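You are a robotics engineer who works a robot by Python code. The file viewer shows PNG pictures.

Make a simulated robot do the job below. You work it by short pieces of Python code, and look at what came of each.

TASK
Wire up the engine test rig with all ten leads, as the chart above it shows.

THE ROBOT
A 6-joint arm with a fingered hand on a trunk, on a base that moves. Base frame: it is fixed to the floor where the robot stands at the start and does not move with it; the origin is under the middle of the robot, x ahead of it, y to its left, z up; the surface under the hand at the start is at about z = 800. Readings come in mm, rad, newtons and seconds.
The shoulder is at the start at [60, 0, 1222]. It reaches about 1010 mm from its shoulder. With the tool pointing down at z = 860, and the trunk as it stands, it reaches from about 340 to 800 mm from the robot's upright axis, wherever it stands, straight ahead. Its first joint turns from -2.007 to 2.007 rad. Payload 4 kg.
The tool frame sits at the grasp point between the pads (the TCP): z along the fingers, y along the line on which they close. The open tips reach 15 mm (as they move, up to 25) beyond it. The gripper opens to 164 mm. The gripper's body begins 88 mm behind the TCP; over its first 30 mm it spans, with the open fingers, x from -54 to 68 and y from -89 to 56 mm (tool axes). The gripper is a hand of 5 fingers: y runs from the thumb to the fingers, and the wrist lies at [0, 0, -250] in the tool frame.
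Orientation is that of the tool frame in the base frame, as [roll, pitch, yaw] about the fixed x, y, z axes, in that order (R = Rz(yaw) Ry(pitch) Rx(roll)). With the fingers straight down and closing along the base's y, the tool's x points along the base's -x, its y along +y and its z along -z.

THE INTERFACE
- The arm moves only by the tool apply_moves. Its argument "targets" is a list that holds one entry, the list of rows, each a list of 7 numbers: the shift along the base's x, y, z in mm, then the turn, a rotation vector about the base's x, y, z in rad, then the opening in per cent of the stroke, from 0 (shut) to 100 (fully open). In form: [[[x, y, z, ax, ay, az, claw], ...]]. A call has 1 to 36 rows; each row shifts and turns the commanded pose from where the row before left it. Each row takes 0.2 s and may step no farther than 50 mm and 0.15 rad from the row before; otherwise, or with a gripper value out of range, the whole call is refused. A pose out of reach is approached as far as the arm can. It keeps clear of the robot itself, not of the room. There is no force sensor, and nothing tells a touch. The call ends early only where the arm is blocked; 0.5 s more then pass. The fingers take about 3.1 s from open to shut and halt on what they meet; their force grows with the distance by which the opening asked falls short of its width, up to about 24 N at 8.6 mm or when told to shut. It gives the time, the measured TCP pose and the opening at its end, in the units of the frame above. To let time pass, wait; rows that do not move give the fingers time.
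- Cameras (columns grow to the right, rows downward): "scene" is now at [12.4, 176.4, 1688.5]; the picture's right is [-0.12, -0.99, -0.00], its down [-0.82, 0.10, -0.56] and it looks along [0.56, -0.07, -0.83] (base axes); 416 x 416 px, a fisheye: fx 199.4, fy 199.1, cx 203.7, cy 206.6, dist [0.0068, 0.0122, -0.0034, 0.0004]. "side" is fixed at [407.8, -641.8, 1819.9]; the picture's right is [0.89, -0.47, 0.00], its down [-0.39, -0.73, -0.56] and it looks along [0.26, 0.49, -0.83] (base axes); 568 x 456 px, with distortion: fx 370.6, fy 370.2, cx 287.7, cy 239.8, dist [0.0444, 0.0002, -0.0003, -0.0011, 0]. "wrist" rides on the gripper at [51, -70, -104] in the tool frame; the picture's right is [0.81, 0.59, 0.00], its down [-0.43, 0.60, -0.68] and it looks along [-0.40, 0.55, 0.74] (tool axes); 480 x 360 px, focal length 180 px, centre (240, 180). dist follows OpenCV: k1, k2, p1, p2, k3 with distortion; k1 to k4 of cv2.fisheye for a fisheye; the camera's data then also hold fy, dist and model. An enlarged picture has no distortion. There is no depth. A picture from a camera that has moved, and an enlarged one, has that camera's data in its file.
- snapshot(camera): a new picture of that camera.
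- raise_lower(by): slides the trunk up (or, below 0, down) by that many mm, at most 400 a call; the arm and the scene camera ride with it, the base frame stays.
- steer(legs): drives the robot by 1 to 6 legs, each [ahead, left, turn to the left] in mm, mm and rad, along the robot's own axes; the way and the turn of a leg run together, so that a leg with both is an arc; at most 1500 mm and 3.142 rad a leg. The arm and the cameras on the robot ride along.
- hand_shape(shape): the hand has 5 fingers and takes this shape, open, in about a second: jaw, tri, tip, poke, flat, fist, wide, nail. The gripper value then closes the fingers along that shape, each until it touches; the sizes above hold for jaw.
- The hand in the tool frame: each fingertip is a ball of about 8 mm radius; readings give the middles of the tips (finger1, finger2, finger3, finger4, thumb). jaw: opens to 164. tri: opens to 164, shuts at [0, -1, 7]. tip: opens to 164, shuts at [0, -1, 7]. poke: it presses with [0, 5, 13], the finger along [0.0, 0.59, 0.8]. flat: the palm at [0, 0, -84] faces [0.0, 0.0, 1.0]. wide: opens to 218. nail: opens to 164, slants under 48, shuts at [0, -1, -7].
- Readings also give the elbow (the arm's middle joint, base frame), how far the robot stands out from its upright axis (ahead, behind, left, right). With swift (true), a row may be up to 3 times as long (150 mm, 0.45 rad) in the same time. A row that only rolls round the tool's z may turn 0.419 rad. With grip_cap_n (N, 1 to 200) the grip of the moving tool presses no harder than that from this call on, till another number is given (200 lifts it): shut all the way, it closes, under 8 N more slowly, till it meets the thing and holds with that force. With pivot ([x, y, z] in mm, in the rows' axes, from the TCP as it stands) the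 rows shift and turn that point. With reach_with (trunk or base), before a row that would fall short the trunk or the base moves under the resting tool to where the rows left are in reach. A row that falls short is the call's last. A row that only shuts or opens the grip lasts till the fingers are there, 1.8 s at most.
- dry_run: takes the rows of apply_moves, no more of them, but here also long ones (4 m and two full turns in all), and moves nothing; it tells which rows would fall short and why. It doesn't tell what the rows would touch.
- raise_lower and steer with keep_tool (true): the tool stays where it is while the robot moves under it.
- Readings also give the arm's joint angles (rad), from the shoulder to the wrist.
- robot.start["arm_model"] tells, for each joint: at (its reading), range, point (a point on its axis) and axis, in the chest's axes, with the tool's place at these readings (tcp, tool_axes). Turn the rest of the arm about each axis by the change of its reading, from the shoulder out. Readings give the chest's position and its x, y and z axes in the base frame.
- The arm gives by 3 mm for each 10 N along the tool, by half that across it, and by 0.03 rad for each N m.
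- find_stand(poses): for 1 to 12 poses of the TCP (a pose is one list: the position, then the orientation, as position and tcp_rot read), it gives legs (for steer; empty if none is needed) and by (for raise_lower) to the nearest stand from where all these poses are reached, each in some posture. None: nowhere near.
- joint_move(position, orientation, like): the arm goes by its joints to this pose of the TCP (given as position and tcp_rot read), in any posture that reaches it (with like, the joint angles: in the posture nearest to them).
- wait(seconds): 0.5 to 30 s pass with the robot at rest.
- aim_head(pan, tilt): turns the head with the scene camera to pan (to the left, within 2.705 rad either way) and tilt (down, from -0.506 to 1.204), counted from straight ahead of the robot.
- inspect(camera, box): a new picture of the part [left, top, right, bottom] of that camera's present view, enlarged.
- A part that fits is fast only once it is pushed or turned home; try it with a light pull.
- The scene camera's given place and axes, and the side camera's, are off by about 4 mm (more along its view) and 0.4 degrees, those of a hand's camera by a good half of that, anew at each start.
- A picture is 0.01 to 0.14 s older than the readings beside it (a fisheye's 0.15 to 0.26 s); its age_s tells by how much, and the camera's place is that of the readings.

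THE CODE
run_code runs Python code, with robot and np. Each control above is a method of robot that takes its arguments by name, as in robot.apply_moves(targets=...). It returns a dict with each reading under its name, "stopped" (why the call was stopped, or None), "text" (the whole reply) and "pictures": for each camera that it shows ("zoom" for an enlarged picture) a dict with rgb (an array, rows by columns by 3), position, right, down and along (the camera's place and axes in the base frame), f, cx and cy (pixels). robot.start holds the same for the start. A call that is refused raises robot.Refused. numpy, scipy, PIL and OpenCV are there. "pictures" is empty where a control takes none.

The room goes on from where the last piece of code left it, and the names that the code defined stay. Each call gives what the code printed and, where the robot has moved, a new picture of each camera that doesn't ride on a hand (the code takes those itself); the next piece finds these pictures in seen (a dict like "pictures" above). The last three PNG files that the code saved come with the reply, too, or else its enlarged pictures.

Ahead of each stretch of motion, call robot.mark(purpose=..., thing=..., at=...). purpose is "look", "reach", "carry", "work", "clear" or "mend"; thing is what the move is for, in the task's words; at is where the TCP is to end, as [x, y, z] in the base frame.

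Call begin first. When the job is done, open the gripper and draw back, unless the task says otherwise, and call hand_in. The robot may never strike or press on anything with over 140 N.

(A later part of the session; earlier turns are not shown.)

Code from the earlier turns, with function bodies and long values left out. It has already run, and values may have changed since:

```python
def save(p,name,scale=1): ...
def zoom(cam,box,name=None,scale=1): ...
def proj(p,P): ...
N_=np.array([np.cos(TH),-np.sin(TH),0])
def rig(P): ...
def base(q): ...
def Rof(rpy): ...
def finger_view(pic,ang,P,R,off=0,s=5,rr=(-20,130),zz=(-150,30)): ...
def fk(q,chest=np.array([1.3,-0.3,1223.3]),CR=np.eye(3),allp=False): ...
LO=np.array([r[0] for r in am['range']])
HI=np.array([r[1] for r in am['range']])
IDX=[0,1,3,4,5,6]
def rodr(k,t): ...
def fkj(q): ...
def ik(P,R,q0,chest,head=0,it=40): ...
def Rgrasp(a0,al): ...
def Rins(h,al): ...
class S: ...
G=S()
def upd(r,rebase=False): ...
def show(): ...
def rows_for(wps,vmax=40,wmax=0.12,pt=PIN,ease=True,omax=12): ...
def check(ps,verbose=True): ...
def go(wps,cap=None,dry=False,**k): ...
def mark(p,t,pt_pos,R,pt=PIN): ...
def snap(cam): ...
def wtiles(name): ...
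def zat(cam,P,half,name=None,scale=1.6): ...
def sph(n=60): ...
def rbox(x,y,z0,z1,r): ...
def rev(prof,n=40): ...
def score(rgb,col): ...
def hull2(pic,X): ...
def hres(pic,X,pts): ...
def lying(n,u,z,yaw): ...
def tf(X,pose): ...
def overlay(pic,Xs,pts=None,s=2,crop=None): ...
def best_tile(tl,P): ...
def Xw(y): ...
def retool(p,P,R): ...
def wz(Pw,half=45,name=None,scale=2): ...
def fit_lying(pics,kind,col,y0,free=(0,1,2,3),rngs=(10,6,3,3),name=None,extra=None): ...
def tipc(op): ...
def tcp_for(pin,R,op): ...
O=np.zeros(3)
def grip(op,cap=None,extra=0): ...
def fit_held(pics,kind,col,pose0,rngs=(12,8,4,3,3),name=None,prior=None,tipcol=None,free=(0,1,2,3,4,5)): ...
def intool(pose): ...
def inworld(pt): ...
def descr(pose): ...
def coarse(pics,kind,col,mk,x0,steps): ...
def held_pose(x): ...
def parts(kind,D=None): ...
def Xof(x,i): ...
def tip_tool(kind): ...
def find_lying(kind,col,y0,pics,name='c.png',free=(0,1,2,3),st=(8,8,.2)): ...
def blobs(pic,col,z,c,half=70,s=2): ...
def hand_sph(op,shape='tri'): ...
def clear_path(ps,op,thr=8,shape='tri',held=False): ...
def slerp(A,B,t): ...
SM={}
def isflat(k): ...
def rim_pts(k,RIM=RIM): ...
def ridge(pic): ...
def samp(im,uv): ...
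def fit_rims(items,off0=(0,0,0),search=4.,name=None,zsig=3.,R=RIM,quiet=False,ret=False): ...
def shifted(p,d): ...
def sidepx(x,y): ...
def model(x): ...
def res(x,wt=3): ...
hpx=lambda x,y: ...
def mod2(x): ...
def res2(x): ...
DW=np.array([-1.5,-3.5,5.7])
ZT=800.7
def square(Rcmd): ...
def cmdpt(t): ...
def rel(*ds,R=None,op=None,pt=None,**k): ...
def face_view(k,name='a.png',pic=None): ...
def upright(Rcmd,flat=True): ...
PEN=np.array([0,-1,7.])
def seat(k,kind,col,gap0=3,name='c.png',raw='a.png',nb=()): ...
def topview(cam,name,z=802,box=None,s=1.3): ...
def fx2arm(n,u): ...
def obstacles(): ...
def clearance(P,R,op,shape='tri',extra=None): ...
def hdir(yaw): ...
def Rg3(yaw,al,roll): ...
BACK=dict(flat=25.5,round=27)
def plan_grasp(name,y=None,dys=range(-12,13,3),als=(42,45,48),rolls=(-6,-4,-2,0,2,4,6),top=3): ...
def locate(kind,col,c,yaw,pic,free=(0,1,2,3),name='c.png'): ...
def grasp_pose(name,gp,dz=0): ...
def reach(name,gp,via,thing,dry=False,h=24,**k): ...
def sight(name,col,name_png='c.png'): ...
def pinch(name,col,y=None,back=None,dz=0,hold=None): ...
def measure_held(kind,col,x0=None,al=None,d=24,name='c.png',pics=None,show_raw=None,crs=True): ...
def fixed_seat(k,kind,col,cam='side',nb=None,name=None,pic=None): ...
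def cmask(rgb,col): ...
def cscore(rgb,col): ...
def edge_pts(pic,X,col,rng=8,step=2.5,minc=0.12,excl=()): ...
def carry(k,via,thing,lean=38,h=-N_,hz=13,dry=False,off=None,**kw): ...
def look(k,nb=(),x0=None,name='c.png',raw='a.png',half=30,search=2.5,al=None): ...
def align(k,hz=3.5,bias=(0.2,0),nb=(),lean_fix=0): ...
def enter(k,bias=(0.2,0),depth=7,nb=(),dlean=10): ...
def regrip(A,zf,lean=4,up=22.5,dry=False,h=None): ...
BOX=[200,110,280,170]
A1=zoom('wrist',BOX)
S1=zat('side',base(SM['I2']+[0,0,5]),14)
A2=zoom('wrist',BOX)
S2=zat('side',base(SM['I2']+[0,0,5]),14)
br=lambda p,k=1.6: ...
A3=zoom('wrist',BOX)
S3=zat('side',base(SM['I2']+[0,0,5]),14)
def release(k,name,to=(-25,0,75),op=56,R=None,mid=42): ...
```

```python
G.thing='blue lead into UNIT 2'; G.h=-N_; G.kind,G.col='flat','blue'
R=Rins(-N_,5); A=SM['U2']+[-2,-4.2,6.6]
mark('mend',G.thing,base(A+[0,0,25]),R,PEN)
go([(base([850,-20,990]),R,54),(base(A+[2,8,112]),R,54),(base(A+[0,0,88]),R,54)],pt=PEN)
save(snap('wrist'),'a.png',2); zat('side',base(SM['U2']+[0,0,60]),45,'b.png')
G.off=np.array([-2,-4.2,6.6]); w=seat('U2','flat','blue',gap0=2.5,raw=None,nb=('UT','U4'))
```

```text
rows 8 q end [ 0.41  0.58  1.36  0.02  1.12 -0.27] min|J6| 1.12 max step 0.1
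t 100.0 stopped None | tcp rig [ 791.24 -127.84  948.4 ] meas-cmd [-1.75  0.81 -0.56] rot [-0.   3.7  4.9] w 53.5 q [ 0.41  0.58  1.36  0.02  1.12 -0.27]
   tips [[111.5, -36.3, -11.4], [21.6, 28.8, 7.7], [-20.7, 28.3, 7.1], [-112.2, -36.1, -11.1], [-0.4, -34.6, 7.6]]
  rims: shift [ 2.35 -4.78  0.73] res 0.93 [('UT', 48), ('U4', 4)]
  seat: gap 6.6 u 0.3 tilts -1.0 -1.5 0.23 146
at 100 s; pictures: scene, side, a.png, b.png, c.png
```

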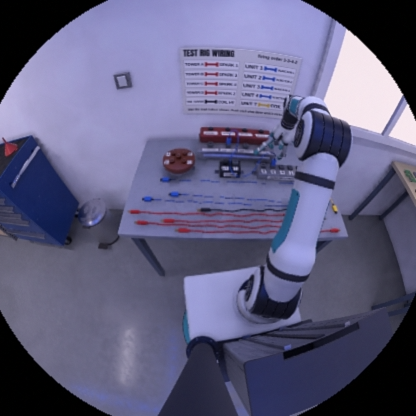

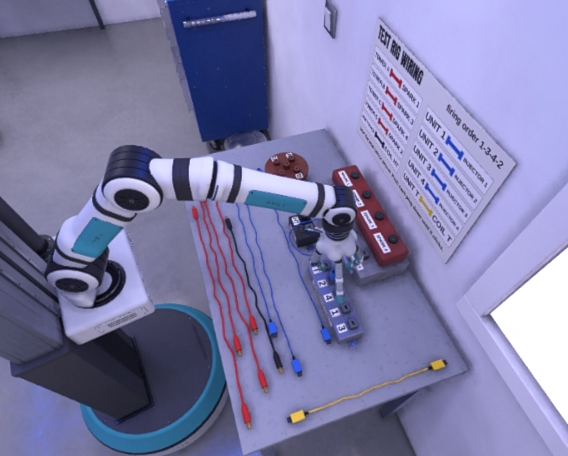

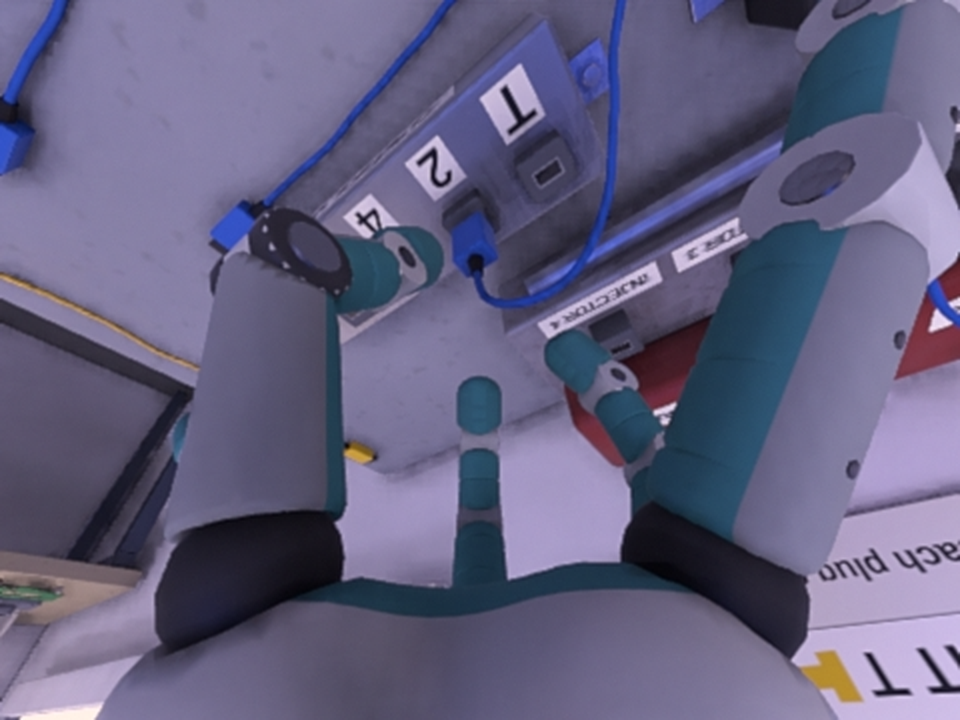

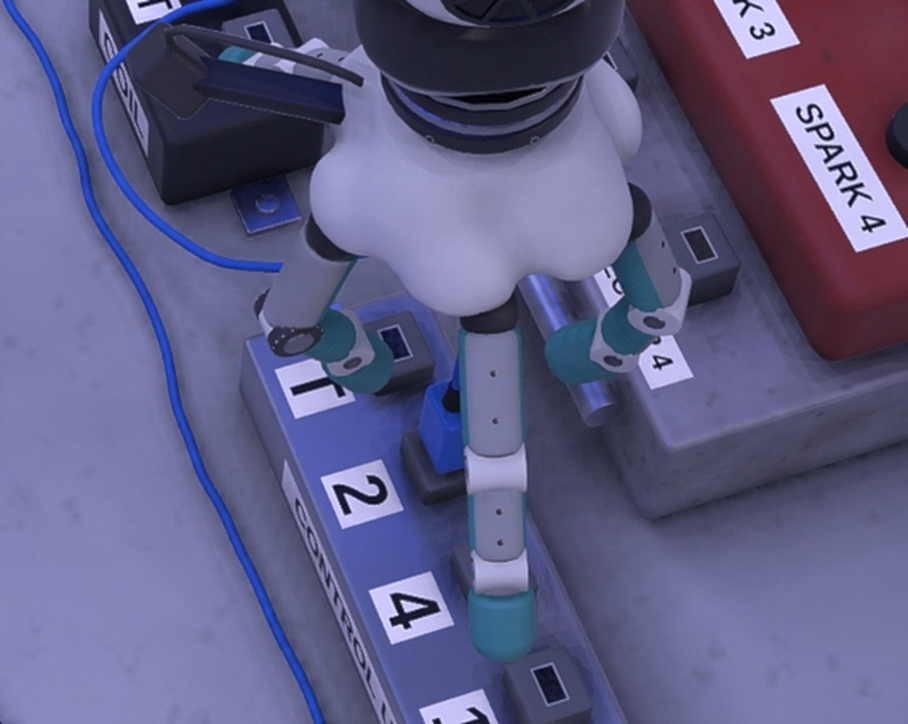

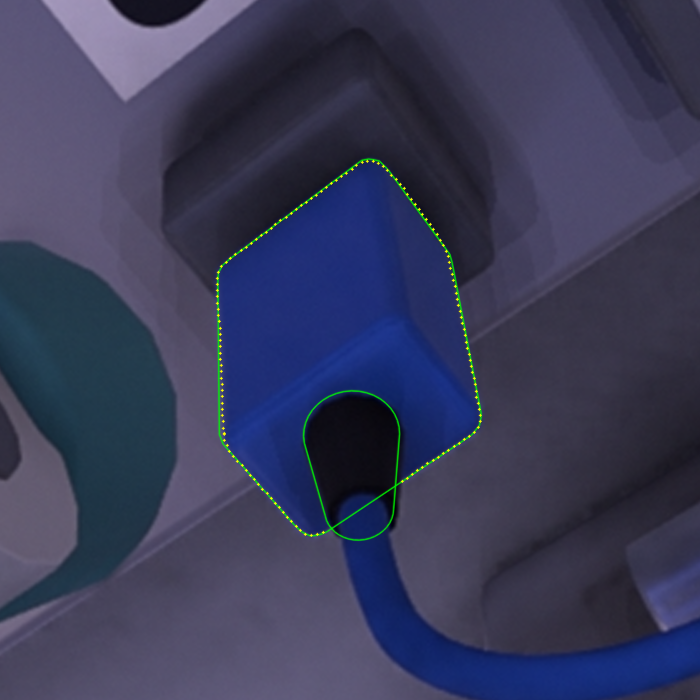

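```python
its=[(wz(base(SM['UT']+G.off),30),'UT')]
o=fit_rims(its,off0=G.off,search=4,zsig=.05,name='b.png'); 
G.off=o; w=seat('U2','flat','blue',gap0=2.5,raw='a.png')
fixed_seat('U2','flat','blue',nb=('U1','U3'),name='d.png'); print(G.off)
```

```text
rims: shift [-0.08 -4.77  6.6 ] res 0.18 [('UT', 48)]
  seat: gap 1.4 u -0.1 tilts 0.9 0.4 0.32 143
   U2 side gap 4.2 0.21 44
[-0.08 -4.77  6.6 ]
at 100 s; pictures: a.png, c.png, d.png
```

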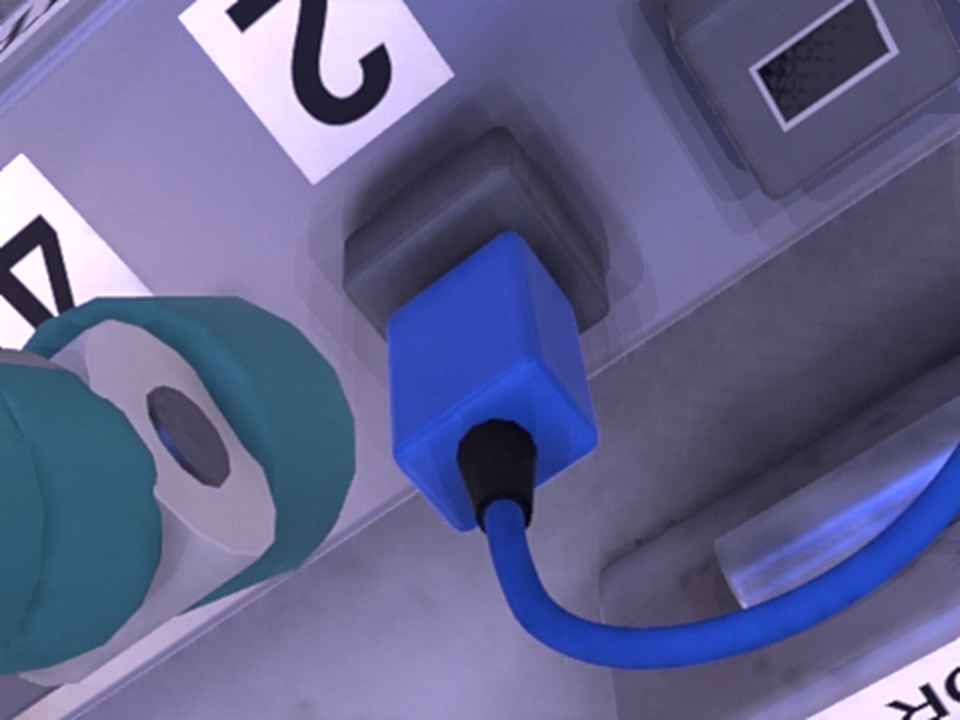

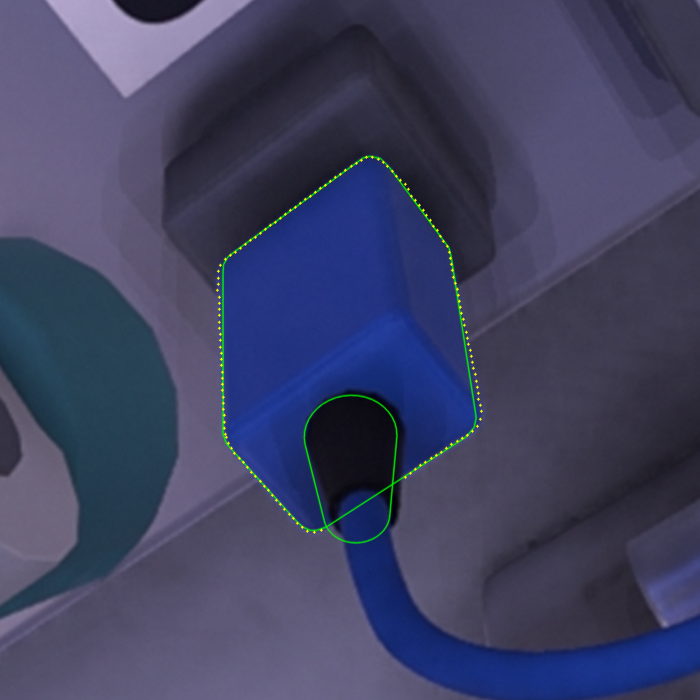

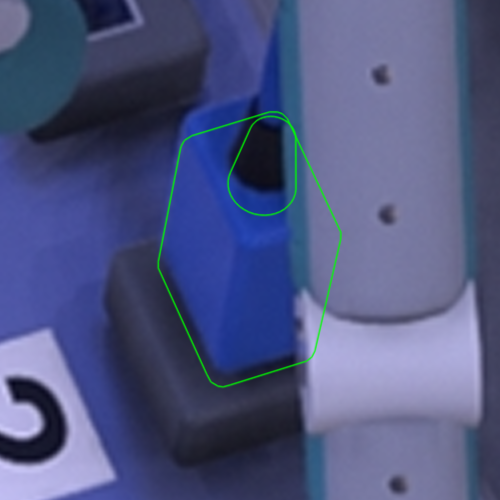

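```python
def press(gap,give=10.5,pull=1.8,verbose=True):
    """push down by the gap plus the arm's give, then ease up into a light pull"""
    d=gap+give; z0=G.P[2]
    rel([0,0,-d*.4],[0,0,-d*.35],[0,0,-d*.25],pt=PEN,vmax=7.5,ease=False)
    load=(G.P-G.cP)[2]; print('  went down %.1f, give %.1f'%(z0-G.P[2],load)); return load
def tug(load,pull=1.8):
    z0=G.P[2]; rel([0,0,(load+pull)*.55],[0,0,(load+pull)*.45],pt=PEN,vmax=9,ease=False); print('  came up %.1f'%(G.P[2]-z0))
R=G.cR; tg=base([793.2,-128.9,856.4+20])
go([(tg+[0,0,22],R,48),(tg+[0,0,5],R,38),(tg,R,28),(tg,R,17),(tg,R,4)],pt=PEN,vmax=24,omax=13.5,ease=False)
BOX=[200,110,280,170]; A1=zoom('wrist',BOX)
load=press(2.8,11); A2=zoom('wrist',BOX); tug(load); A3=zoom('wrist',BOX)
save(np.hstack([br(A1),br(A2),br(A3)]),'a.png',1.3)
fixed_seat('U2','flat','blue',nb=('U1','U3'),name='d.png');
```

```text
rows 6 q end [ 0.41  0.65  1.42  0.03  0.99 -0.27] min|J6| 0.99 max step 0.05
t 103.3 stopped None | tcp rig [ 792.64 -127.11  882.1 ] meas-cmd [-0.94  1.79 -1.36] rot [-0.   3.7  4.9] w 18.2 q [ 0.41  0.64  1.43  0.03  0.99 -0.27]
   tips [[92.4, -30.1, 3.9], [8.1, 12.0, 4.9], [-8.1, 12.1, 5.7], [-94.1, -30.5, 2.8], [0.1, -11.6, 4.6]]
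  rows 2 q end [ 0.41  0.67  1.43  0.03  0.96 -0.27] min|J6| 0.96 max step 0.02
t 104.1 stopped None | tcp rig [ 793.62 -126.86  878.9 ] meas-cmd [0.03 2.04 9.24] rot [-2.  -0.3  2.9] w 18.7 q [ 0.41  0.66  1.42  0.03  0.98 -0.27]
   tips [[89.6, -29.1, 4.7], [7.2, 11.5, 3.8], [-7.2, 12.2, 4.9], [-94.1, -30.5, 2.8], [0.4, -11.6, 4.3]]
  went down 3.2, give 9.2
  rows 2 q end [ 0.41  0.66  1.41  0.03  0.99 -0.27] min|J6| 0.98 max step 0.01
t 105.6 stopped None | tcp rig [ 793.13 -127.64  880.6 ] meas-cmd [-0.46  1.26 -0.1 ] rot [-1.   4.7  5.9] w 18.3 q [ 0.41  0.65  1.42  0.03  0.99 -0.27]
   tips [[89.6, -29.1, 4.7], [8.3, 12.3, 5.0], [-8.4, 11.8, 4.3], [-94.3, -31.2, 3.1], [0.5, -12.4, 5.4]]
  came up 1.7
   U2 side gap 1.4 0.13 13
at 106 s; pictures: scene, side, a.png, d.png
```

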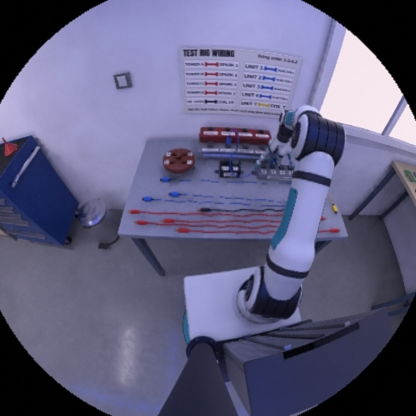

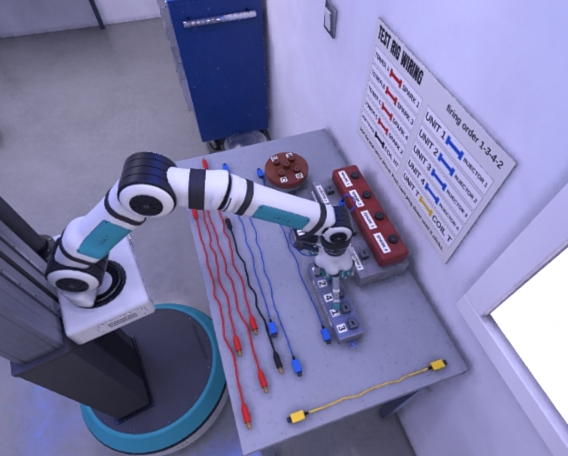

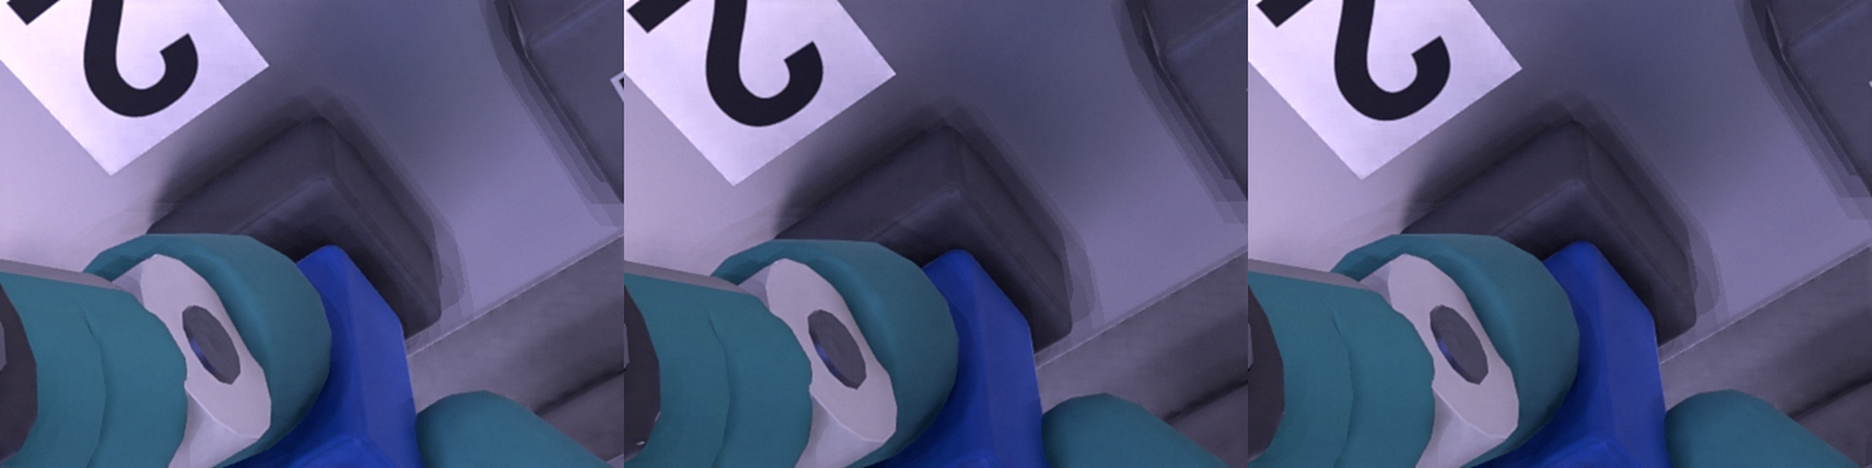

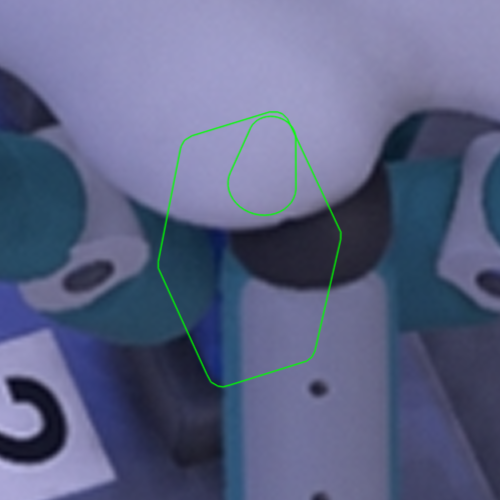

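```python
print({k:(np.round(v[:3],2).tolist(),v[3]) for k,v in G.lying.items()})
for nm in ('yN','yF'):
    gp=plan_grasp(nm)
    pin,R=grasp_pose(nm,gp); P=tcp_for(pin,R,58)
    for q0 in (G.q,G.q+np.array([0,0,0,0,0,0,2.5]),G.q+np.array([0,0,0,0,0,0,-2.5])):
        q,e=ik(P,R,q0.copy(),G.chest,G.head); print(nm,q[IDX],round(e,2))
```

```text
{'b1L': ([720.7, 403.7, 1.57], 'flat'), 'b1R': ([719.5, -284.3, -1.57], 'flat'), 'b3L': ([628.98, 352.88, 1.55], 'flat'), 'b3R': ([612.0, -322.8, -1.61], 'flat'), 'b4L': ([604.0, 471.7, 1.54], 'flat'), 'b4R': ([586.0, -215.8, -1.59], 'flat'), 'kL': ([553.5, 221.2, 1.57], 'round'), 'kR': ([570.3, -309.8, -1.55], 'round'), 'r1L': ([536.0, 522.2, 1.57], 'round'), 'r1R': ([536.0, -188.3, -1.57], 'round'), 'r2L': ([496.3, 366.2, 1.61], 'round'), 'r2R': ([518.0, -343.8, -1.55], 'round'), 'r3L': ([483.4, 479.2, 1.57], 'round'), 'r3R': ([477.5, -231.8, -1.57], 'round'), 'r4L': ([454.7, 301.2, 1.57], 'round'), 'r4R': ([455.0, -409.8, -1.57], 'round'), 'yF': ([989.0, -436.8, 0.0], 'flat'), 'yN': ([559.0, -436.8, 3.14], 'flat')}
   5.9 (0, 42, 0, {})
   5.8 (0, 45, 0, {})
   5.6 (-3, 42, 0, {})
yN [ 0.83  1.28  0.63 -0.51  1.91 -0.67] 0.01
yN [ 0.83  1.28  0.63 -0.51  1.91 -0.67] 0.0
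yN [ 0.83  1.28  0.63 -0.51  1.91 -0.67] 0.02
   5.9 (0, 42, 0, {})
   5.8 (0, 45, 0, {})
   5.6 (-3, 42, 0, {})
yF [ 0.8   1.51  0.19  0.63  0.82 -4.06] 25.18
yF [ 0.8   1.7  -0.17  0.54  0.95  2.35] 14.44
yF [ 0.8   1.49  0.23  0.63  0.81 -4.08] 25.49
at 106 s; pictures: none, as the robot has not moved
```

```python
def gpose(n,u,yw,kd='flat',al=43):
    R=Rg3(yw,al,0); return tcp_for(base([n,u,ZT+7.3])-BACK[kd]*hdir(yw),R,50),R
def ipose(k,lean,up=25,h=None):
    R=Rins(-N_ if h is None else h,lean); return base(SM[k]+DW+[0,0,up])-R@PEN,R
PO={}
for nm,v in G.lying.items():
    if nm not in('yF',): PO[nm]=gpose(*v)
PO['yF2']=gpose(905,-335,np.radians(-60))
for k in ['UT','U3','CT','HT','I1','I4','S1','S4','A','C','D']:
    PO[k+'p']=ipose(k,5); PO[k+'i']=ipose(k,38,55); PO[k+'u']=ipose(k,8,100)
def feas(nb,ub,dz,head=0.,PO=PO):
    ch=base([nb,ub,1034+dz]); out={}
    for nm,(P,R) in PO.items():
        best=-9
        az=np.arctan2(*( (P-R[:,2]*250-ch)[[1,0]]))-head
        for j5,j7 in ((0,0),(1.2,-1.5),(-1.2,1.5)):
            q0=G.q.copy(); q0[IDX]=[-az,.8,1.2,j5,.9,j7]
            q,e=ik(P,R,q0,ch,head,it=25)
            if e>.5: m=-e/100
            else:
                q[6]=(q[6]+np.pi)%(2*np.pi)-np.pi
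                m=min(np.minimum(q-LO,HI-q)[IDX].min(),q[3]-.2)
            best=max(best,m)
            if best>.12: break
        out[nm]=best
    return out
import time as _t; t0=_t.time()
print(rig(G.chest))
for nb,ub,dz in [(115,18,0),(215,-50,0),(265,-50,0),(265,-100,0),(265,-100,80),(300,-50,0),(300,-50,80),(300,-100,80),(300,0,80),(265,-100,150)]:
    o=feas(nb,ub,dz); print(nb,ub,dz,{k:round(float(v),2) for k,v in o.items() if v<.1})
print(_t.time()-t0)
zoom('side',[0,150,300,456],'a.png',1.6);
```

```text
[ 115.58   17.51 1033.8 ]
115 18 0 {'r3R': 0.05, 'r4L': -0.0, 'yN': -0.48, 'I1p': 0.07, 'I1u': -0.0, 'I4p': 0.1, 'I4u': 0.03, 'S1p': -0.66, 'S1u': -0.7, 'S4p': -0.64, 'S4u': -0.68, 'Au': 0.03}
215 -50 0 {'b4R': 0.07, 'kL': -0.01, 'kR': 0.03, 'r1R': -0.07, 'r2L': 0.06, 'r2R': -0.08, 'r3R': -0.25, 'r4L': -0.17, 'r4R': -0.12, 'yN': -0.14, 'S1p': -0.05, 'S1u': -0.18, 'S4u': 0.02}
265 -50 0 {'b3R': 0.05, 'b4R': -0.07, 'kL': -0.15, 'kR': -0.11, 'r1R': -0.21, 'r2L': -0.04, 'r2R': -0.21, 'r3R': -0.39, 'r4L': -0.27, 'r4R': -0.21, 'yN': -0.05, 'UTi': 0.09, 'S1u': 0.06}
265 -100 0 {'b3R': 0.02, 'b4R': -0.05, 'kL': -0.1, 'kR': -0.14, 'r1R': -0.16, 'r2L': 0.07, 'r2R': -0.26, 'r3R': -0.36, 'r4L': -0.16, 'r4R': -0.32, 'yN': -0.02, 'UTi': 0.08, 'S1p': 0.09, 'S1u': -0.0}
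265 -100 80 {'b3R': 0.07, 'b4R': 0.01, 'kL': -0.04, 'kR': -0.07, 'r1R': -0.1, 'r2R': -0.19, 'r3R': -0.27, 'r4L': -0.1, 'r4R': -0.23, 'yN': 0.09, 'UTi': 0.05}
300 -50 0 {'b3R': -0.05, 'b4R': -0.17, 'kL': -0.24, 'kR': -0.2, 'r1R': -0.3, 'r2L': -0.11, 'r2R': -0.29, 'r3R': -0.49, 'r4L': -0.33, 'r4R': -0.27, 'yN': 0.0, 'UTi': -0.01, 'CTi': 0.04, 'HTi': 0.1}
300 -50 80 {'b3R': 0.01, 'b4R': -0.11, 'kL': -0.17, 'kR': -0.13, 'r1R': -0.22, 'r2L': -0.04, 'r2R': -0.21, 'r3R': -0.37, 'r4L': -0.25, 'r4R': -0.19, 'UTi': -0.04, 'CTi': 0.0, 'HTi': 0.06}
300 -100 80 {'b3R': -0.02, 'b4R': -0.08, 'kL': -0.12, 'kR': -0.16, 'r1R': -0.18, 'r2L': 0.07, 'r2R': -0.27, 'r3R': -0.35, 'r4L': -0.14, 'r4R': -0.29, 'UTi': -0.05, 'CTi': 0.06}
300 0 80 {'b3L': 0.09, 'b3R': 0.06, 'b4R': -0.1, 'kL': -0.2, 'kR': -0.08, 'r1R': -0.24, 'r2L': -0.15, 'r2R': -0.13, 'r3L': 0.08, 'r3R': -0.35, 'r4L': -0.34, 'r4R': -0.08, 'yN': 0.06, 'UTi': -0.01, 'CTi': -0.04, 'HTi': 0.0}
265 -100 150 {'kL': 0.06, 'kR': 0.03, 'r1R': 0.01, 'r2R': -0.07, 'r3R': -0.14, 'r4L': 0.01, 'r4R': -0.11, 'UTi': 0.08}
5.131029367446899
at 106 s; pictures: a.png
```

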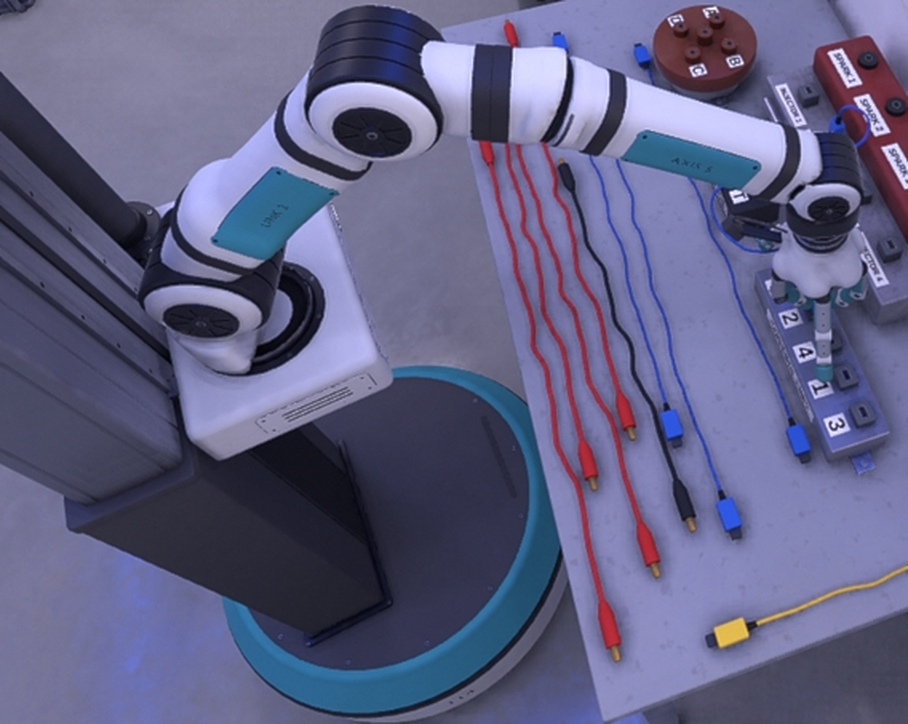

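```python
res=[]
for nb in (215,245,275):
    for ub in (-110,-50,10):
        for dz in (120,180,240,300):
            o=feas(nb,ub,dz)
            for r_ in ('r1','r2','r3','r4','k'): o[r_]=max(o.pop(r_+'L'),o.pop(r_+'R'))
            res.append((min(o.values()),nb,ub,dz,{k:round(float(v),2) for k,v in o.items() if v<.08}))
res.sort(key=lambda a:-a[0])
for r_ in res[:14]: print(round(r_[0],2),*r_[1:])
```

```text
0.11 275 10 240 {}
0.11 245 -110 180 {}
0.1 215 -110 180 {}
0.09 275 10 300 {}
0.07 275 -110 180 {'UTi': 0.08, 'r4': 0.07}
0.07 275 10 180 {'CTi': 0.07}
0.06 215 -110 240 {'U3i': 0.06, 'CTi': 0.07}
0.05 245 -50 180 {'r4': 0.05}
0.05 215 -50 240 {'yN': 0.06, 'HTi': 0.05}
0.05 215 -110 120 {'yN': 0.05, 'S1p': 0.07, 'S1u': 0.06, 'r4': 0.06}
0.04 245 10 240 {'yN': 0.04}
0.04 215 -50 180 {'yN': 0.04}
0.04 245 10 300 {'yN': 0.04}
0.03 245 10 180 {'yN': 0.03}
at 106 s; pictures: none, as the robot has not moved
```

```python
def solve(P,R,ch,head=0.):
    best=(-9,None); az=np.arctan2(*( (P-R[:,2]*250-ch)[[1,0]]))-head
    for j5,j6,j7 in ((0,.9,0),(1.2,.9,-1.5),(-1.2,.9,1.5)):
        q0=G.q.copy(); q0[IDX]=[-az,.8,1.2,j5,j6,j7]; q,e=ik(P,R,q0,ch,head,it=25)
        if e>.5: m=-e/100
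        else:
            q[6]=(q[6]+np.pi)%(2*np.pi)-np.pi; m=min(np.minimum(q-LO,HI-q)[IDX].min(),q[3]-.15)
        if m>best[0]: best=(m,q)
        if e<.5: break
    return best
def sweep(k,ch,h=None):
    out=[]
    for lean,up in ((4,25),(12,27),(20,30),(28,33),(38,40),(38,55)):
        m,q=solve(*ipose(k,lean,up,h),ch); out.append((m,q))
    return out
for nb,ub,dz in [(115,18,0),(215,-50,0),(215,-110,120),(245,-110,180),(245,-60,100),(275,10,240),(215,-100,60)]:
    ch=base([nb,ub,1034+dz]); print(nb,ub,dz,'yN',[round(solve(*gpose(559,-436.8,np.pi+dy,al=al),ch)[0],2) for al,dy in((43,0),(48,0),(48,.17))])
    print('   ',{k:(lambda s:(round(float(min(a[0] for a in s)),2),round(float(min(abs(a[1][5]) for a in s)),2),round(float(s[-2][1][4]),1)))(sweep(k,ch)) for k in ['UT','U4','U3','CT','HT','I1','I3','I4','S1','S2','S3','S4','A','C']})
```

```text
115 18 0 yN [np.float64(-0.48), np.float64(-0.36), np.float64(-0.23)]
    {'UT': (0.42, 0.2, 0.8), 'U4': (0.37, 0.33, 0.9), 'U3': (0.29, 0.46, 0.9), 'CT': (0.41, 0.15, -0.3), 'HT': (0.4, 0.2, -0.6), 'I1': (0.02, 0.4, -0.4), 'I3': (0.1, 0.33, 0.1), 'I4': (0.06, 0.37, 0.3), 'S1': (-0.67, 0.62, -0.2), 'S2': (-0.64, 0.57, -0.1), 'S3': (-0.63, 0.56, 0.0), 'S4': (-0.68, 0.59, 0.2), 'A': (0.07, 0.56, -0.7), 'C': (0.29, 0.46, -0.8)}
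215 -50 0 yN [np.float64(-0.14), np.float64(-0.05), np.float64(0.03)]
    {'UT': (0.22, 0.08, 1.1), 'U4': (0.29, 0.23, 1.2), 'U3': (0.43, 0.37, 1.1), 'CT': (0.26, 0.19, -1.1), 'HT': (0.31, 0.27, -1.1), 'I1': (0.27, 0.39, -0.7), 'I3': (0.35, 0.21, -0.3), 'I4': (0.35, 0.21, 0.3), 'S1': (-0.11, 0.52, -0.5), 'S2': (0.03, 0.43, -0.3), 'S3': (0.07, 0.38, -0.1), 'S4': (0.07, 0.39, 0.1), 'A': (0.22, 0.64, -0.8), 'C': (0.38, 0.57, -0.9)}
215 -110 120 yN [np.float64(0.05), np.float64(0.15), np.float64(0.22)]
    {'UT': (0.21, 0.03, 0.1), 'U4': (0.23, 0.09, -0.4), 'U3': (0.33, 0.2, 2.2), 'CT': (0.31, 0.19, -2.2), 'HT': (0.38, 0.26, -1.9), 'I1': (0.43, 0.34, -1.2), 'I3': (0.55, 0.13, -1.8), 'I4': (0.57, 0.04, 0.2), 'S1': (-0.0, 0.42, -0.7), 'S2': (0.21, 0.3, -0.7), 'S3': (0.28, 0.2, -0.6), 'S4': (0.3, 0.14, -0.1), 'A': (0.32, 0.59, -1.0), 'C': (0.53, 0.53, -1.2)}
245 -110 180 yN [np.float64(0.16), np.float64(0.27), np.float64(0.33)]
    {'UT': (0.16, 0.02, 0.1), 'U4': (0.18, 0.07, -0.3), 'U3': (0.12, 0.16, 2.4), 'CT': (0.13, 0.17, -2.5), 'HT': (0.27, 0.23, -2.2), 'I1': (0.58, 0.33, -1.6), 'I3': (0.28, 0.12, -2.5), 'I4': (0.49, 0.04, 0.1), 'S1': (0.29, 0.34, -1.0), 'S2': (0.4, 0.22, -1.2), 'S3': (0.46, 0.11, -1.5), 'S4': (0.48, 0.02, 0.8), 'A': (0.47, 0.55, -1.1), 'C': (0.67, 0.46, -1.4)}
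245 -60 100 yN [np.float64(0.04), np.float64(0.14), np.float64(0.22)]
    {'UT': (0.12, 0.04, -0.2), 'U4': (0.18, 0.15, 2.4), 'U3': (0.32, 0.27, 1.9), 'CT': (0.16, 0.15, -2.4), 'HT': (0.22, 0.21, -2.1), 'I1': (0.51, 0.29, -1.3), 'I3': (0.48, 0.07, 0.9), 'I4': (0.48, 0.06, -0.7), 'S1': (0.24, 0.35, -0.8), 'S2': (0.31, 0.24, -0.7), 'S3': (0.35, 0.15, -0.4), 'S4': (0.35, 0.14, 0.3), 'A': (0.44, 0.54, -1.1), 'C': (0.56, 0.48, -1.3)}
275 10 240 yN [np.float64(0.11), np.float64(0.22), np.float64(0.32)]
    {'UT': (0.19, 0.1, -0.3), 'U4': (-0.04, 0.16, 2.5), 'U3': (0.19, 0.24, 2.1), 'CT': (0.13, 0.08, 0.1), 'HT': (0.16, 0.11, 0.3), 'I1': (0.19, 0.16, -2.5), 'I3': (0.45, 0.11, -0.1), 'I4': (0.49, 0.13, -0.4), 'S1': (0.58, 0.2, -2.0), 'S2': (0.63, 0.13, 0.5), 'S3': (0.63, 0.11, -0.1), 'S4': (0.47, 0.17, 2.4), 'A': (0.53, 0.33, -1.8), 'C': (0.21, 0.24, -2.1)}
215 -100 60 yN [np.float64(-0.03), np.float64(0.07), np.float64(0.14)]
    {'UT': (0.2, 0.1, 0.1), 'U4': (0.23, 0.16, 2.2), 'U3': (0.33, 0.28, 1.7), 'CT': (0.29, 0.24, -1.7), 'HT': (0.36, 0.3, -1.5), 'I1': (0.34, 0.38, -0.9), 'I3': (0.45, 0.14, -1.0), 'I4': (0.47, 0.06, -0.0), 'S1': (-0.01, 0.49, -0.6), 'S2': (0.11, 0.37, -0.5), 'S3': (0.18, 0.29, -0.3), 'S4': (0.2, 0.26, -0.0), 'A': (0.25, 0.64, -0.9), 'C': (0.44, 0.57, -1.0)}
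at 106 s; pictures: none, as the robot has not moved
```

```python
for nb,ub in [(115,18),(160,0),(160,-60),(180,-30),(180,-100)]:
    for dz in (0,100,200):
        ch=base([nb,ub,1034+dz]); print(nb,ub,dz,[round(float(solve(*gpose(559,-436.8,np.pi+np.radians(dy),al=48),ch)[0]),2) for dy in (0,10,20,30,40)])
print()
for nb,ub,dz in [(115,18,0),(160,0,0),(160,-60,0),(180,-30,0),(160,0,50),(180,-30,50)]:
    ch=base([nb,ub,1034+dz]); print(nb,ub,dz)
    print('   S lean10/15/20',{k:[round(float(solve(*ipose(k,l,25),ch)[0]),2) for l in (10,15,20)] for k in ('S1','S2','S4')})
    print('   picks 47',{k:round(float(solve(*gpose(*v,al=47),ch)[0]),2) for k,v in G.lying.items() if k[0] in 'rk'})
    print('   sing',{k:(lambda s:(round(float(min(abs(a[1][5]) for a in s)),2),round(float(s[-2][1][4]),1)))(sweep(k,ch)) for k in ['UT','U4','CT','HT','I3','I4']})
```

```text
115 18 0 [-0.36, -0.22, -0.09, 0.04, 0.17]
115 18 100 [-0.27, -0.13, 0.0, 0.14, 0.27]
115 18 200 [-0.36, -0.1, 0.05, 0.2, 0.33]
160 0 0 [-0.21, -0.1, 0.01, 0.13, 0.25]
160 0 100 [-0.1, 0.01, 0.12, 0.23, 0.35]
160 0 200 [-0.05, 0.07, 0.19, 0.31, 0.42]
160 -60 0 [-0.14, -0.06, 0.04, 0.14, 0.25]
160 -60 100 [-0.03, 0.06, 0.16, 0.26, 0.36]
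160 -60 200 [0.05, 0.14, 0.24, 0.34, 0.44]
180 -30 0 [-0.13, -0.04, 0.06, 0.17, 0.28]
180 -30 100 [-0.02, 0.08, 0.18, 0.28, 0.39]
180 -30 200 [0.05, 0.15, 0.26, 0.36, 0.46]
180 -100 0 [-0.08, -0.0, 0.08, 0.17, 0.27]
180 -100 100 [0.05, 0.13, 0.21, 0.3, 0.39]
180 -100 200 [0.14, 0.22, 0.3, 0.39, 0.48]

115 18 0
   S lean10/15/20 {'S1': [-0.48, -0.28, -0.04], 'S2': [-0.39, -0.17, 0.23], 'S4': [-0.44, -0.23, 0.15]}
   picks 47 {'kL': 0.26, 'kR': 0.39, 'r1L': 0.57, 'r1R': 0.21, 'r2L': 0.21, 'r2R': 0.29, 'r3L': 0.35, 'r3R': 0.06, 'r4L': 0.01, 'r4R': 0.26}
   sing {'UT': (0.2, 0.8), 'U4': (0.33, 0.9), 'CT': (0.15, -0.3), 'HT': (0.2, -0.6), 'I3': (0.33, 0.1), 'I4': (0.37, 0.3)}
160 0 0
   S lean10/15/20 {'S1': [-0.09, 0.16, 0.35], 'S2': [0.02, 0.24, 0.42], 'S4': [-0.01, 0.23, 0.41]}
   picks 47 {'kL': 0.13, 'kR': 0.24, 'r1L': 0.51, 'r1R': 0.07, 'r2L': 0.12, 'r2R': 0.14, 'r3L': 0.29, 'r3R': -0.08, 'r4L': -0.09, 'r4R': 0.12}
   sing {'UT': (0.16, 1.0), 'U4': (0.3, 1.0), 'CT': (0.13, -0.6), 'HT': (0.2, -0.8), 'I3': (0.26, 0.0), 'I4': (0.3, 0.4)}
160 -60 0
   S lean10/15/20 {'S1': [-0.24, -0.03, 0.27], 'S2': [-0.03, 0.2, 0.38], 'S4': [0.05, 0.26, 0.43]}
   picks 47 {'kL': 0.16, 'kR': 0.19, 'r1L': 0.66, 'r1R': 0.08, 'r2L': 0.22, 'r2R': 0.07, 'r3L': 0.44, 'r3R': -0.1, 'r4L': -0.01, 'r4R': 0.01}
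   sing {'UT': (0.09, 0.5), 'U4': (0.21, 1.0), 'CT': (0.21, -0.9), 'HT': (0.28, -0.9), 'I3': (0.27, -0.2), 'I4': (0.27, 0.2)}
180 -30 0
   S lean10/15/20 {'S1': [-0.02, 0.22, 0.39], 'S2': [0.12, 0.3, 0.46], 'S4': [0.14, 0.32, 0.47]}
   picks 47 {'kL': 0.08, 'kR': 0.15, 'r1L': 0.54, 'r1R': 0.01, 'r2L': 0.12, 'r2R': 0.05, 'r3L': 0.32, 'r3R': -0.15, 'r4L': -0.1, 'r4R': 0.02}
   sing {'UT': (0.11, 1.0), 'U4': (0.25, 1.1), 'CT': (0.16, -0.9), 'HT': (0.24, -1.0), 'I3': (0.24, -0.1), 'I4': (0.26, 0.3)}
160 0 50
   S lean10/15/20 {'S1': [-0.02, 0.27, 0.45], 'S2': [0.15, 0.35, 0.51], 'S4': [0.14, 0.34, 0.51]}
   picks 47 {'kL': 0.15, 'kR': 0.26, 'r1L': 0.52, 'r1R': 0.09, 'r2L': 0.14, 'r2R': 0.16, 'r3L': 0.31, 'r3R': -0.06, 'r4L': -0.07, 'r4R': 0.14}
   sing {'UT': (0.13, 1.8), 'U4': (0.26, 1.4), 'CT': (0.08, -1.8), 'HT': (0.14, -1.5), 'I3': (0.16, 0.1), 'I4': (0.21, 0.6)}
180 -30 50
   S lean10/15/20 {'S1': [0.12, 0.32, 0.49], 'S2': [0.23, 0.4, 0.55], 'S4': [0.25, 0.42, 0.57]}
   picks 47 {'kL': 0.1, 'kR': 0.17, 'r1L': 0.55, 'r1R': 0.04, 'r2L': 0.14, 'r2R': 0.07, 'r3L': 0.34, 'r3R': -0.12, 'r4L': -0.08, 'r4R': 0.04}
   sing {'UT': (0.09, -1.0), 'U4': (0.23, 1.6), 'CT': (0.13, -1.8), 'HT': (0.19, -1.5), 'I3': (0.13, -0.2), 'I4': (0.16, 0.5)}
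at 106 s; pictures: none, as the robot has not moved
```

```python
release('U2','b2',to=(-25,-30,85),R=Rins(-N_,3))
save(np.hstack([fixed_seat('I2','flat','blue',nb=('I3','I4')),fixed_seat('I2','flat','blue',cam='scene',nb=('I3','I1'))]),'b.png'); save(snap('wrist'),'c.png',2)
G.off=np.array([-1,-4.5,6.6]); o=fit_rims([(wz(base(SM['UT']+G.off),30),'UT')],off0=G.off,search=4,zsig=.05); G.off=o
w=seat('U2','flat','blue',gap0=1,raw=None,name='d.png')
```

```text
rows 8 q end [ 0.46  0.55  1.37  0.02  1.18 -0.32] min|J6| 0.98 max step 0.05
t 108.7 stopped None | tcp rig [ 768.55 -156.27  966.7 ] meas-cmd [-0.28  2.63  1.02] rot [-3.  -2.2  4.9] w 56.2 q [ 0.46  0.54  1.37  0.02  1.18 -0.32]
   tips [[113.4, -36.5, -11.8], [21.3, 28.5, 6.3], [-20.3, 29.0, 7.7], [-110.9, -36.2, -9.2], [-0.5, -36.1, 5.8]]
   I2 side gap 0.6 0.97 2
   I2 scene gap -0.5 0.86 72
  rims: shift [-1.24 -5.12  6.6 ] res 0.16 [('UT', 48)]
  seat: gap -0.9 u -0.1 tilts -1.2 0.7 0.32 129
at 109 s; pictures: scene, side, b.png, c.png, d.png
```

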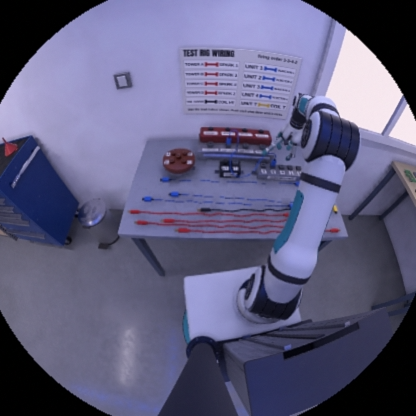

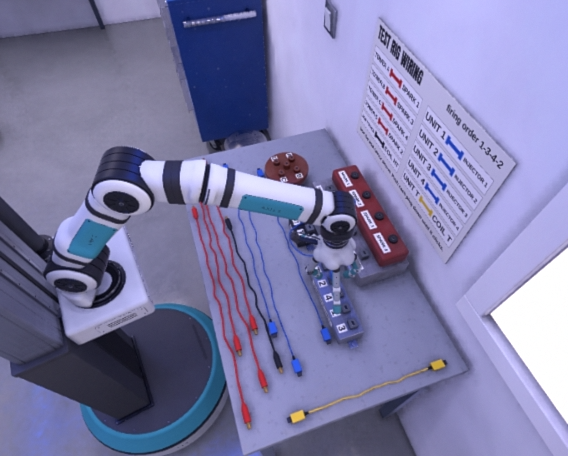

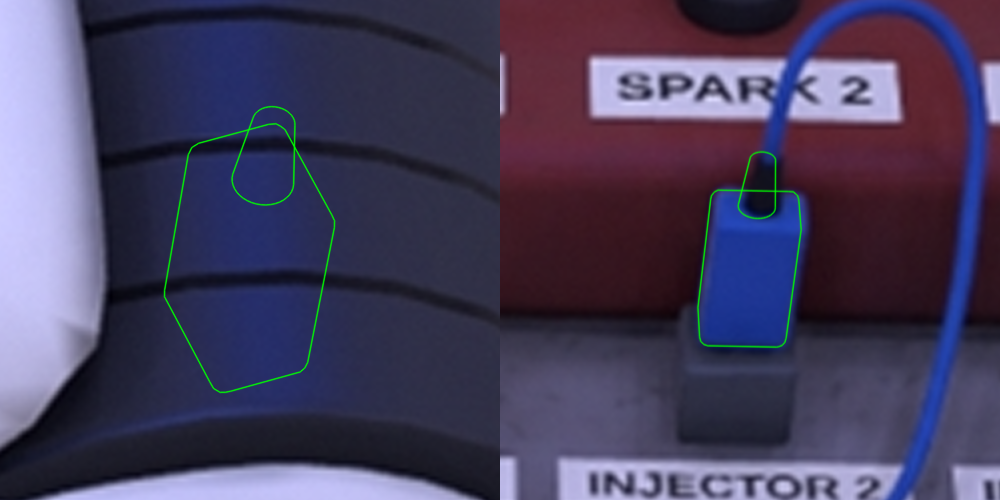

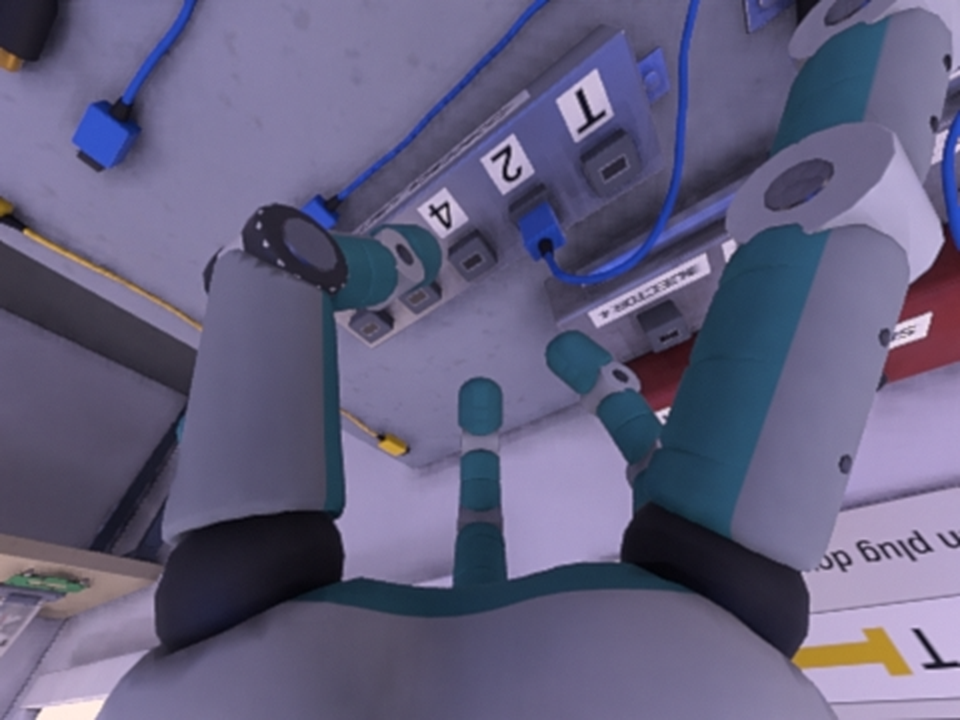

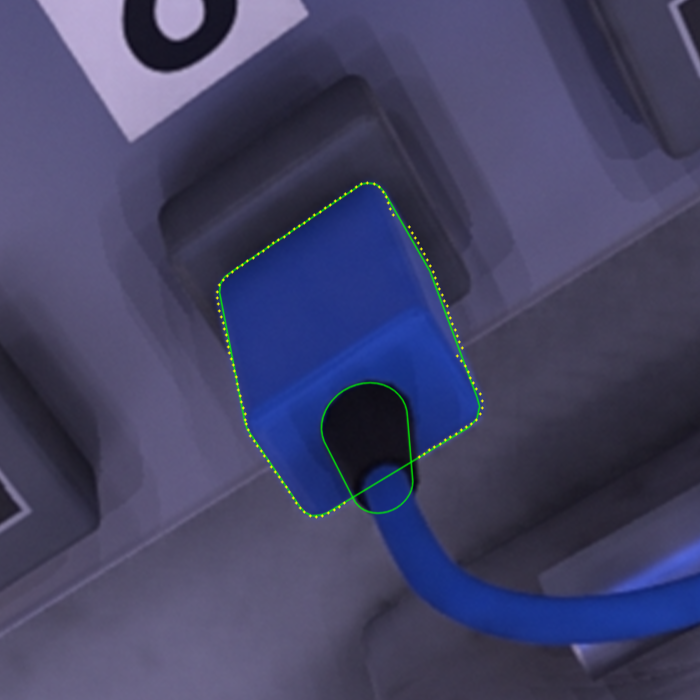

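```python
def carve(pics,col,nr,ur,zr,st=2.,name=None,need=None):
    g=np.stack(np.meshgrid(np.arange(*nr,st),np.arange(*ur,st),np.arange(*zr,st),indexing='ij'),-1).reshape(-1,3); ok=np.ones(len(g),bool)
    for tl in pics:
        hit=np.zeros(len(g),bool); idx=np.nonzero(ok)[0]
        for p in tl:
            m=cmask(p['rgb'],col); X=base(g[idx]); uv=proj(p,X); fr=(X-p['position'])@p['along']>0; H,W=m.shape
            i=(uv[:,0]>=0)&(uv[:,0]<W)&(uv[:,1]>=0)&(uv[:,1]<H)&fr; hit[idx[i]]|=m[uv[i,1].astype(int),uv[i,0].astype(int)]
        ok&=hit
    return g[ok]
wt=[retool(zoom('wrist',b),G.cP,G.R) for b in ([240,60,400,180],[280,0,440,120])]
sc=[shifted(zat('scene',base([790,-40,870]),24,'b.png'),DW)]
pts=carve([wt,sc],'blue',(700,880),(-140,70),(815,970))
for u in range(-130,70,10):
    s=pts[(pts[:,1]>=u)&(pts[:,1]<u+4)]
    if len(s):
        from scipy.cluster.hierarchy import fclusterdata
        L=fclusterdata(s,6,'distance') if len(s)>1 else np.array([1])
        print(u,[np.round(s[L==l].mean(0)[[0,2]]).tolist() for l in set(L)])
```

```text
-130 [[796.0, 904.0], [796.0, 864.0]]
-120 [[870.0, 830.0], [780.0, 892.0], [800.0, 921.0]]
-110 [[801.0, 924.0], [867.0, 833.0]]
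-100 [[868.0, 837.0], [804.0, 921.0], [833.0, 888.0], [718.0, 957.0]]
-90 [[724.0, 939.0], [799.0, 923.0], [859.0, 845.0]]
-80 [[842.0, 862.0], [753.0, 962.0], [782.0, 934.0]]
-70 [[815.0, 880.0], [742.0, 866.0]]
-60 [[796.0, 881.0], [864.0, 837.0]]
-50 [[738.0, 946.0], [785.0, 867.0], [865.0, 836.0]]
-40 [[865.0, 837.0], [746.0, 921.0], [783.0, 822.0], [770.0, 853.0]]
-30 [[761.0, 840.0], [865.0, 836.0]]
-20 [[762.0, 820.0], [758.0, 929.0]]
50 [[810.0, 820.0]]
at 109 s; pictures: b.png
```

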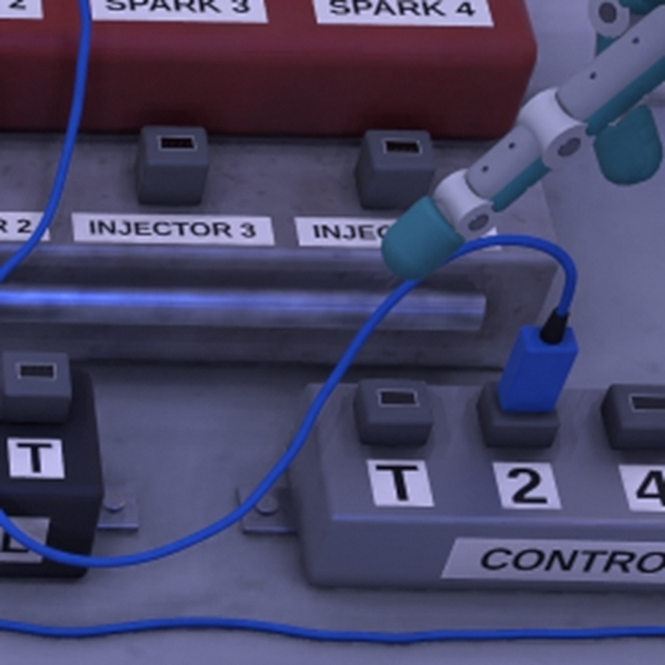

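```python
G.thing='yellow lead'
pin,R=grasp_pose('yN',(8,48,0)); mark('reach','yellow lead, near plug',tcp_for(pin,R,58),R,O)
r=robot.steer(legs=[[38,-79,0]]); upd(r,True); show(); print(r['robot x, y, heading'])
r=robot.raise_lower(by=130); upd(r,True); show(); print(rig(G.chest),G.head)
for al,dy in ((46,8),(48,8),(48,5),(46,10)):
    print(al,dy,solve(*gpose(559,-436.8,np.pi+np.radians(dy),al=al),G.chest,G.head))
pic=zat('side',base([575,-437,808]),25,'a.png')
y=locate('flat','yellow',np.array([575,-437.]),np.pi,shifted(pic,DW),free=(0,1,3))
```

```text
t 110.2 stopped None | tcp rig [ 818.41 -230.68  966.5 ] meas-cmd [0. 0. 0.] rot [0. 0. 0.] w 56.2 q [ 0.46  0.54  1.37  0.02  1.18 -0.32]
   tips [[113.4, -36.5, -11.8], [21.3, 28.5, 6.3], [-20.3, 29.0, 7.7], [-110.9, -36.2, -9.2], [-0.5, -36.1, 5.8]]
[154.1, -81.5, -0.004]
t 112.3 stopped None | tcp rig [ 819.39 -231.13 1096.4 ] meas-cmd [0. 0. 0.] rot [0. 0. 0.] w 56.2 q [ 0.46  0.54  1.36  0.02  1.19 -0.32]
   tips [[113.4, -36.5, -11.8], [21.3, 28.5, 6.3], [-20.3, 29.0, 7.7], [-110.9, -36.2, -9.2], [-0.5, -36.1, 5.8]]
[ 165.94  -54.89 1160.  ] -0.0013999990853344089
46 8 (np.float64(0.03517289265465706), array([ 0.77,  1.11,  0.  ,  1.3 , -0.51,  1.38, -0.49]))
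48 8 (np.float64(0.07552066836906501), array([ 0.78,  1.08,  0.  ,  1.33, -0.5 ,  1.34, -0.49]))
48 5 (np.float64(0.048321140960155384), array([ 0.79,  1.1 ,  0.  ,  1.3 , -0.47,  1.37, -0.48]))
46 10 (np.float64(0.05431937000866238), array([ 0.76,  1.09,  0.  ,  1.32, -0.52,  1.36, -0.5 ]))
  plug [ 557.1  -437.28  807.8 ] yaw deg -180.1 res 0.4 n 125
at 112 s; pictures: scene, side, a.png, c.png
```

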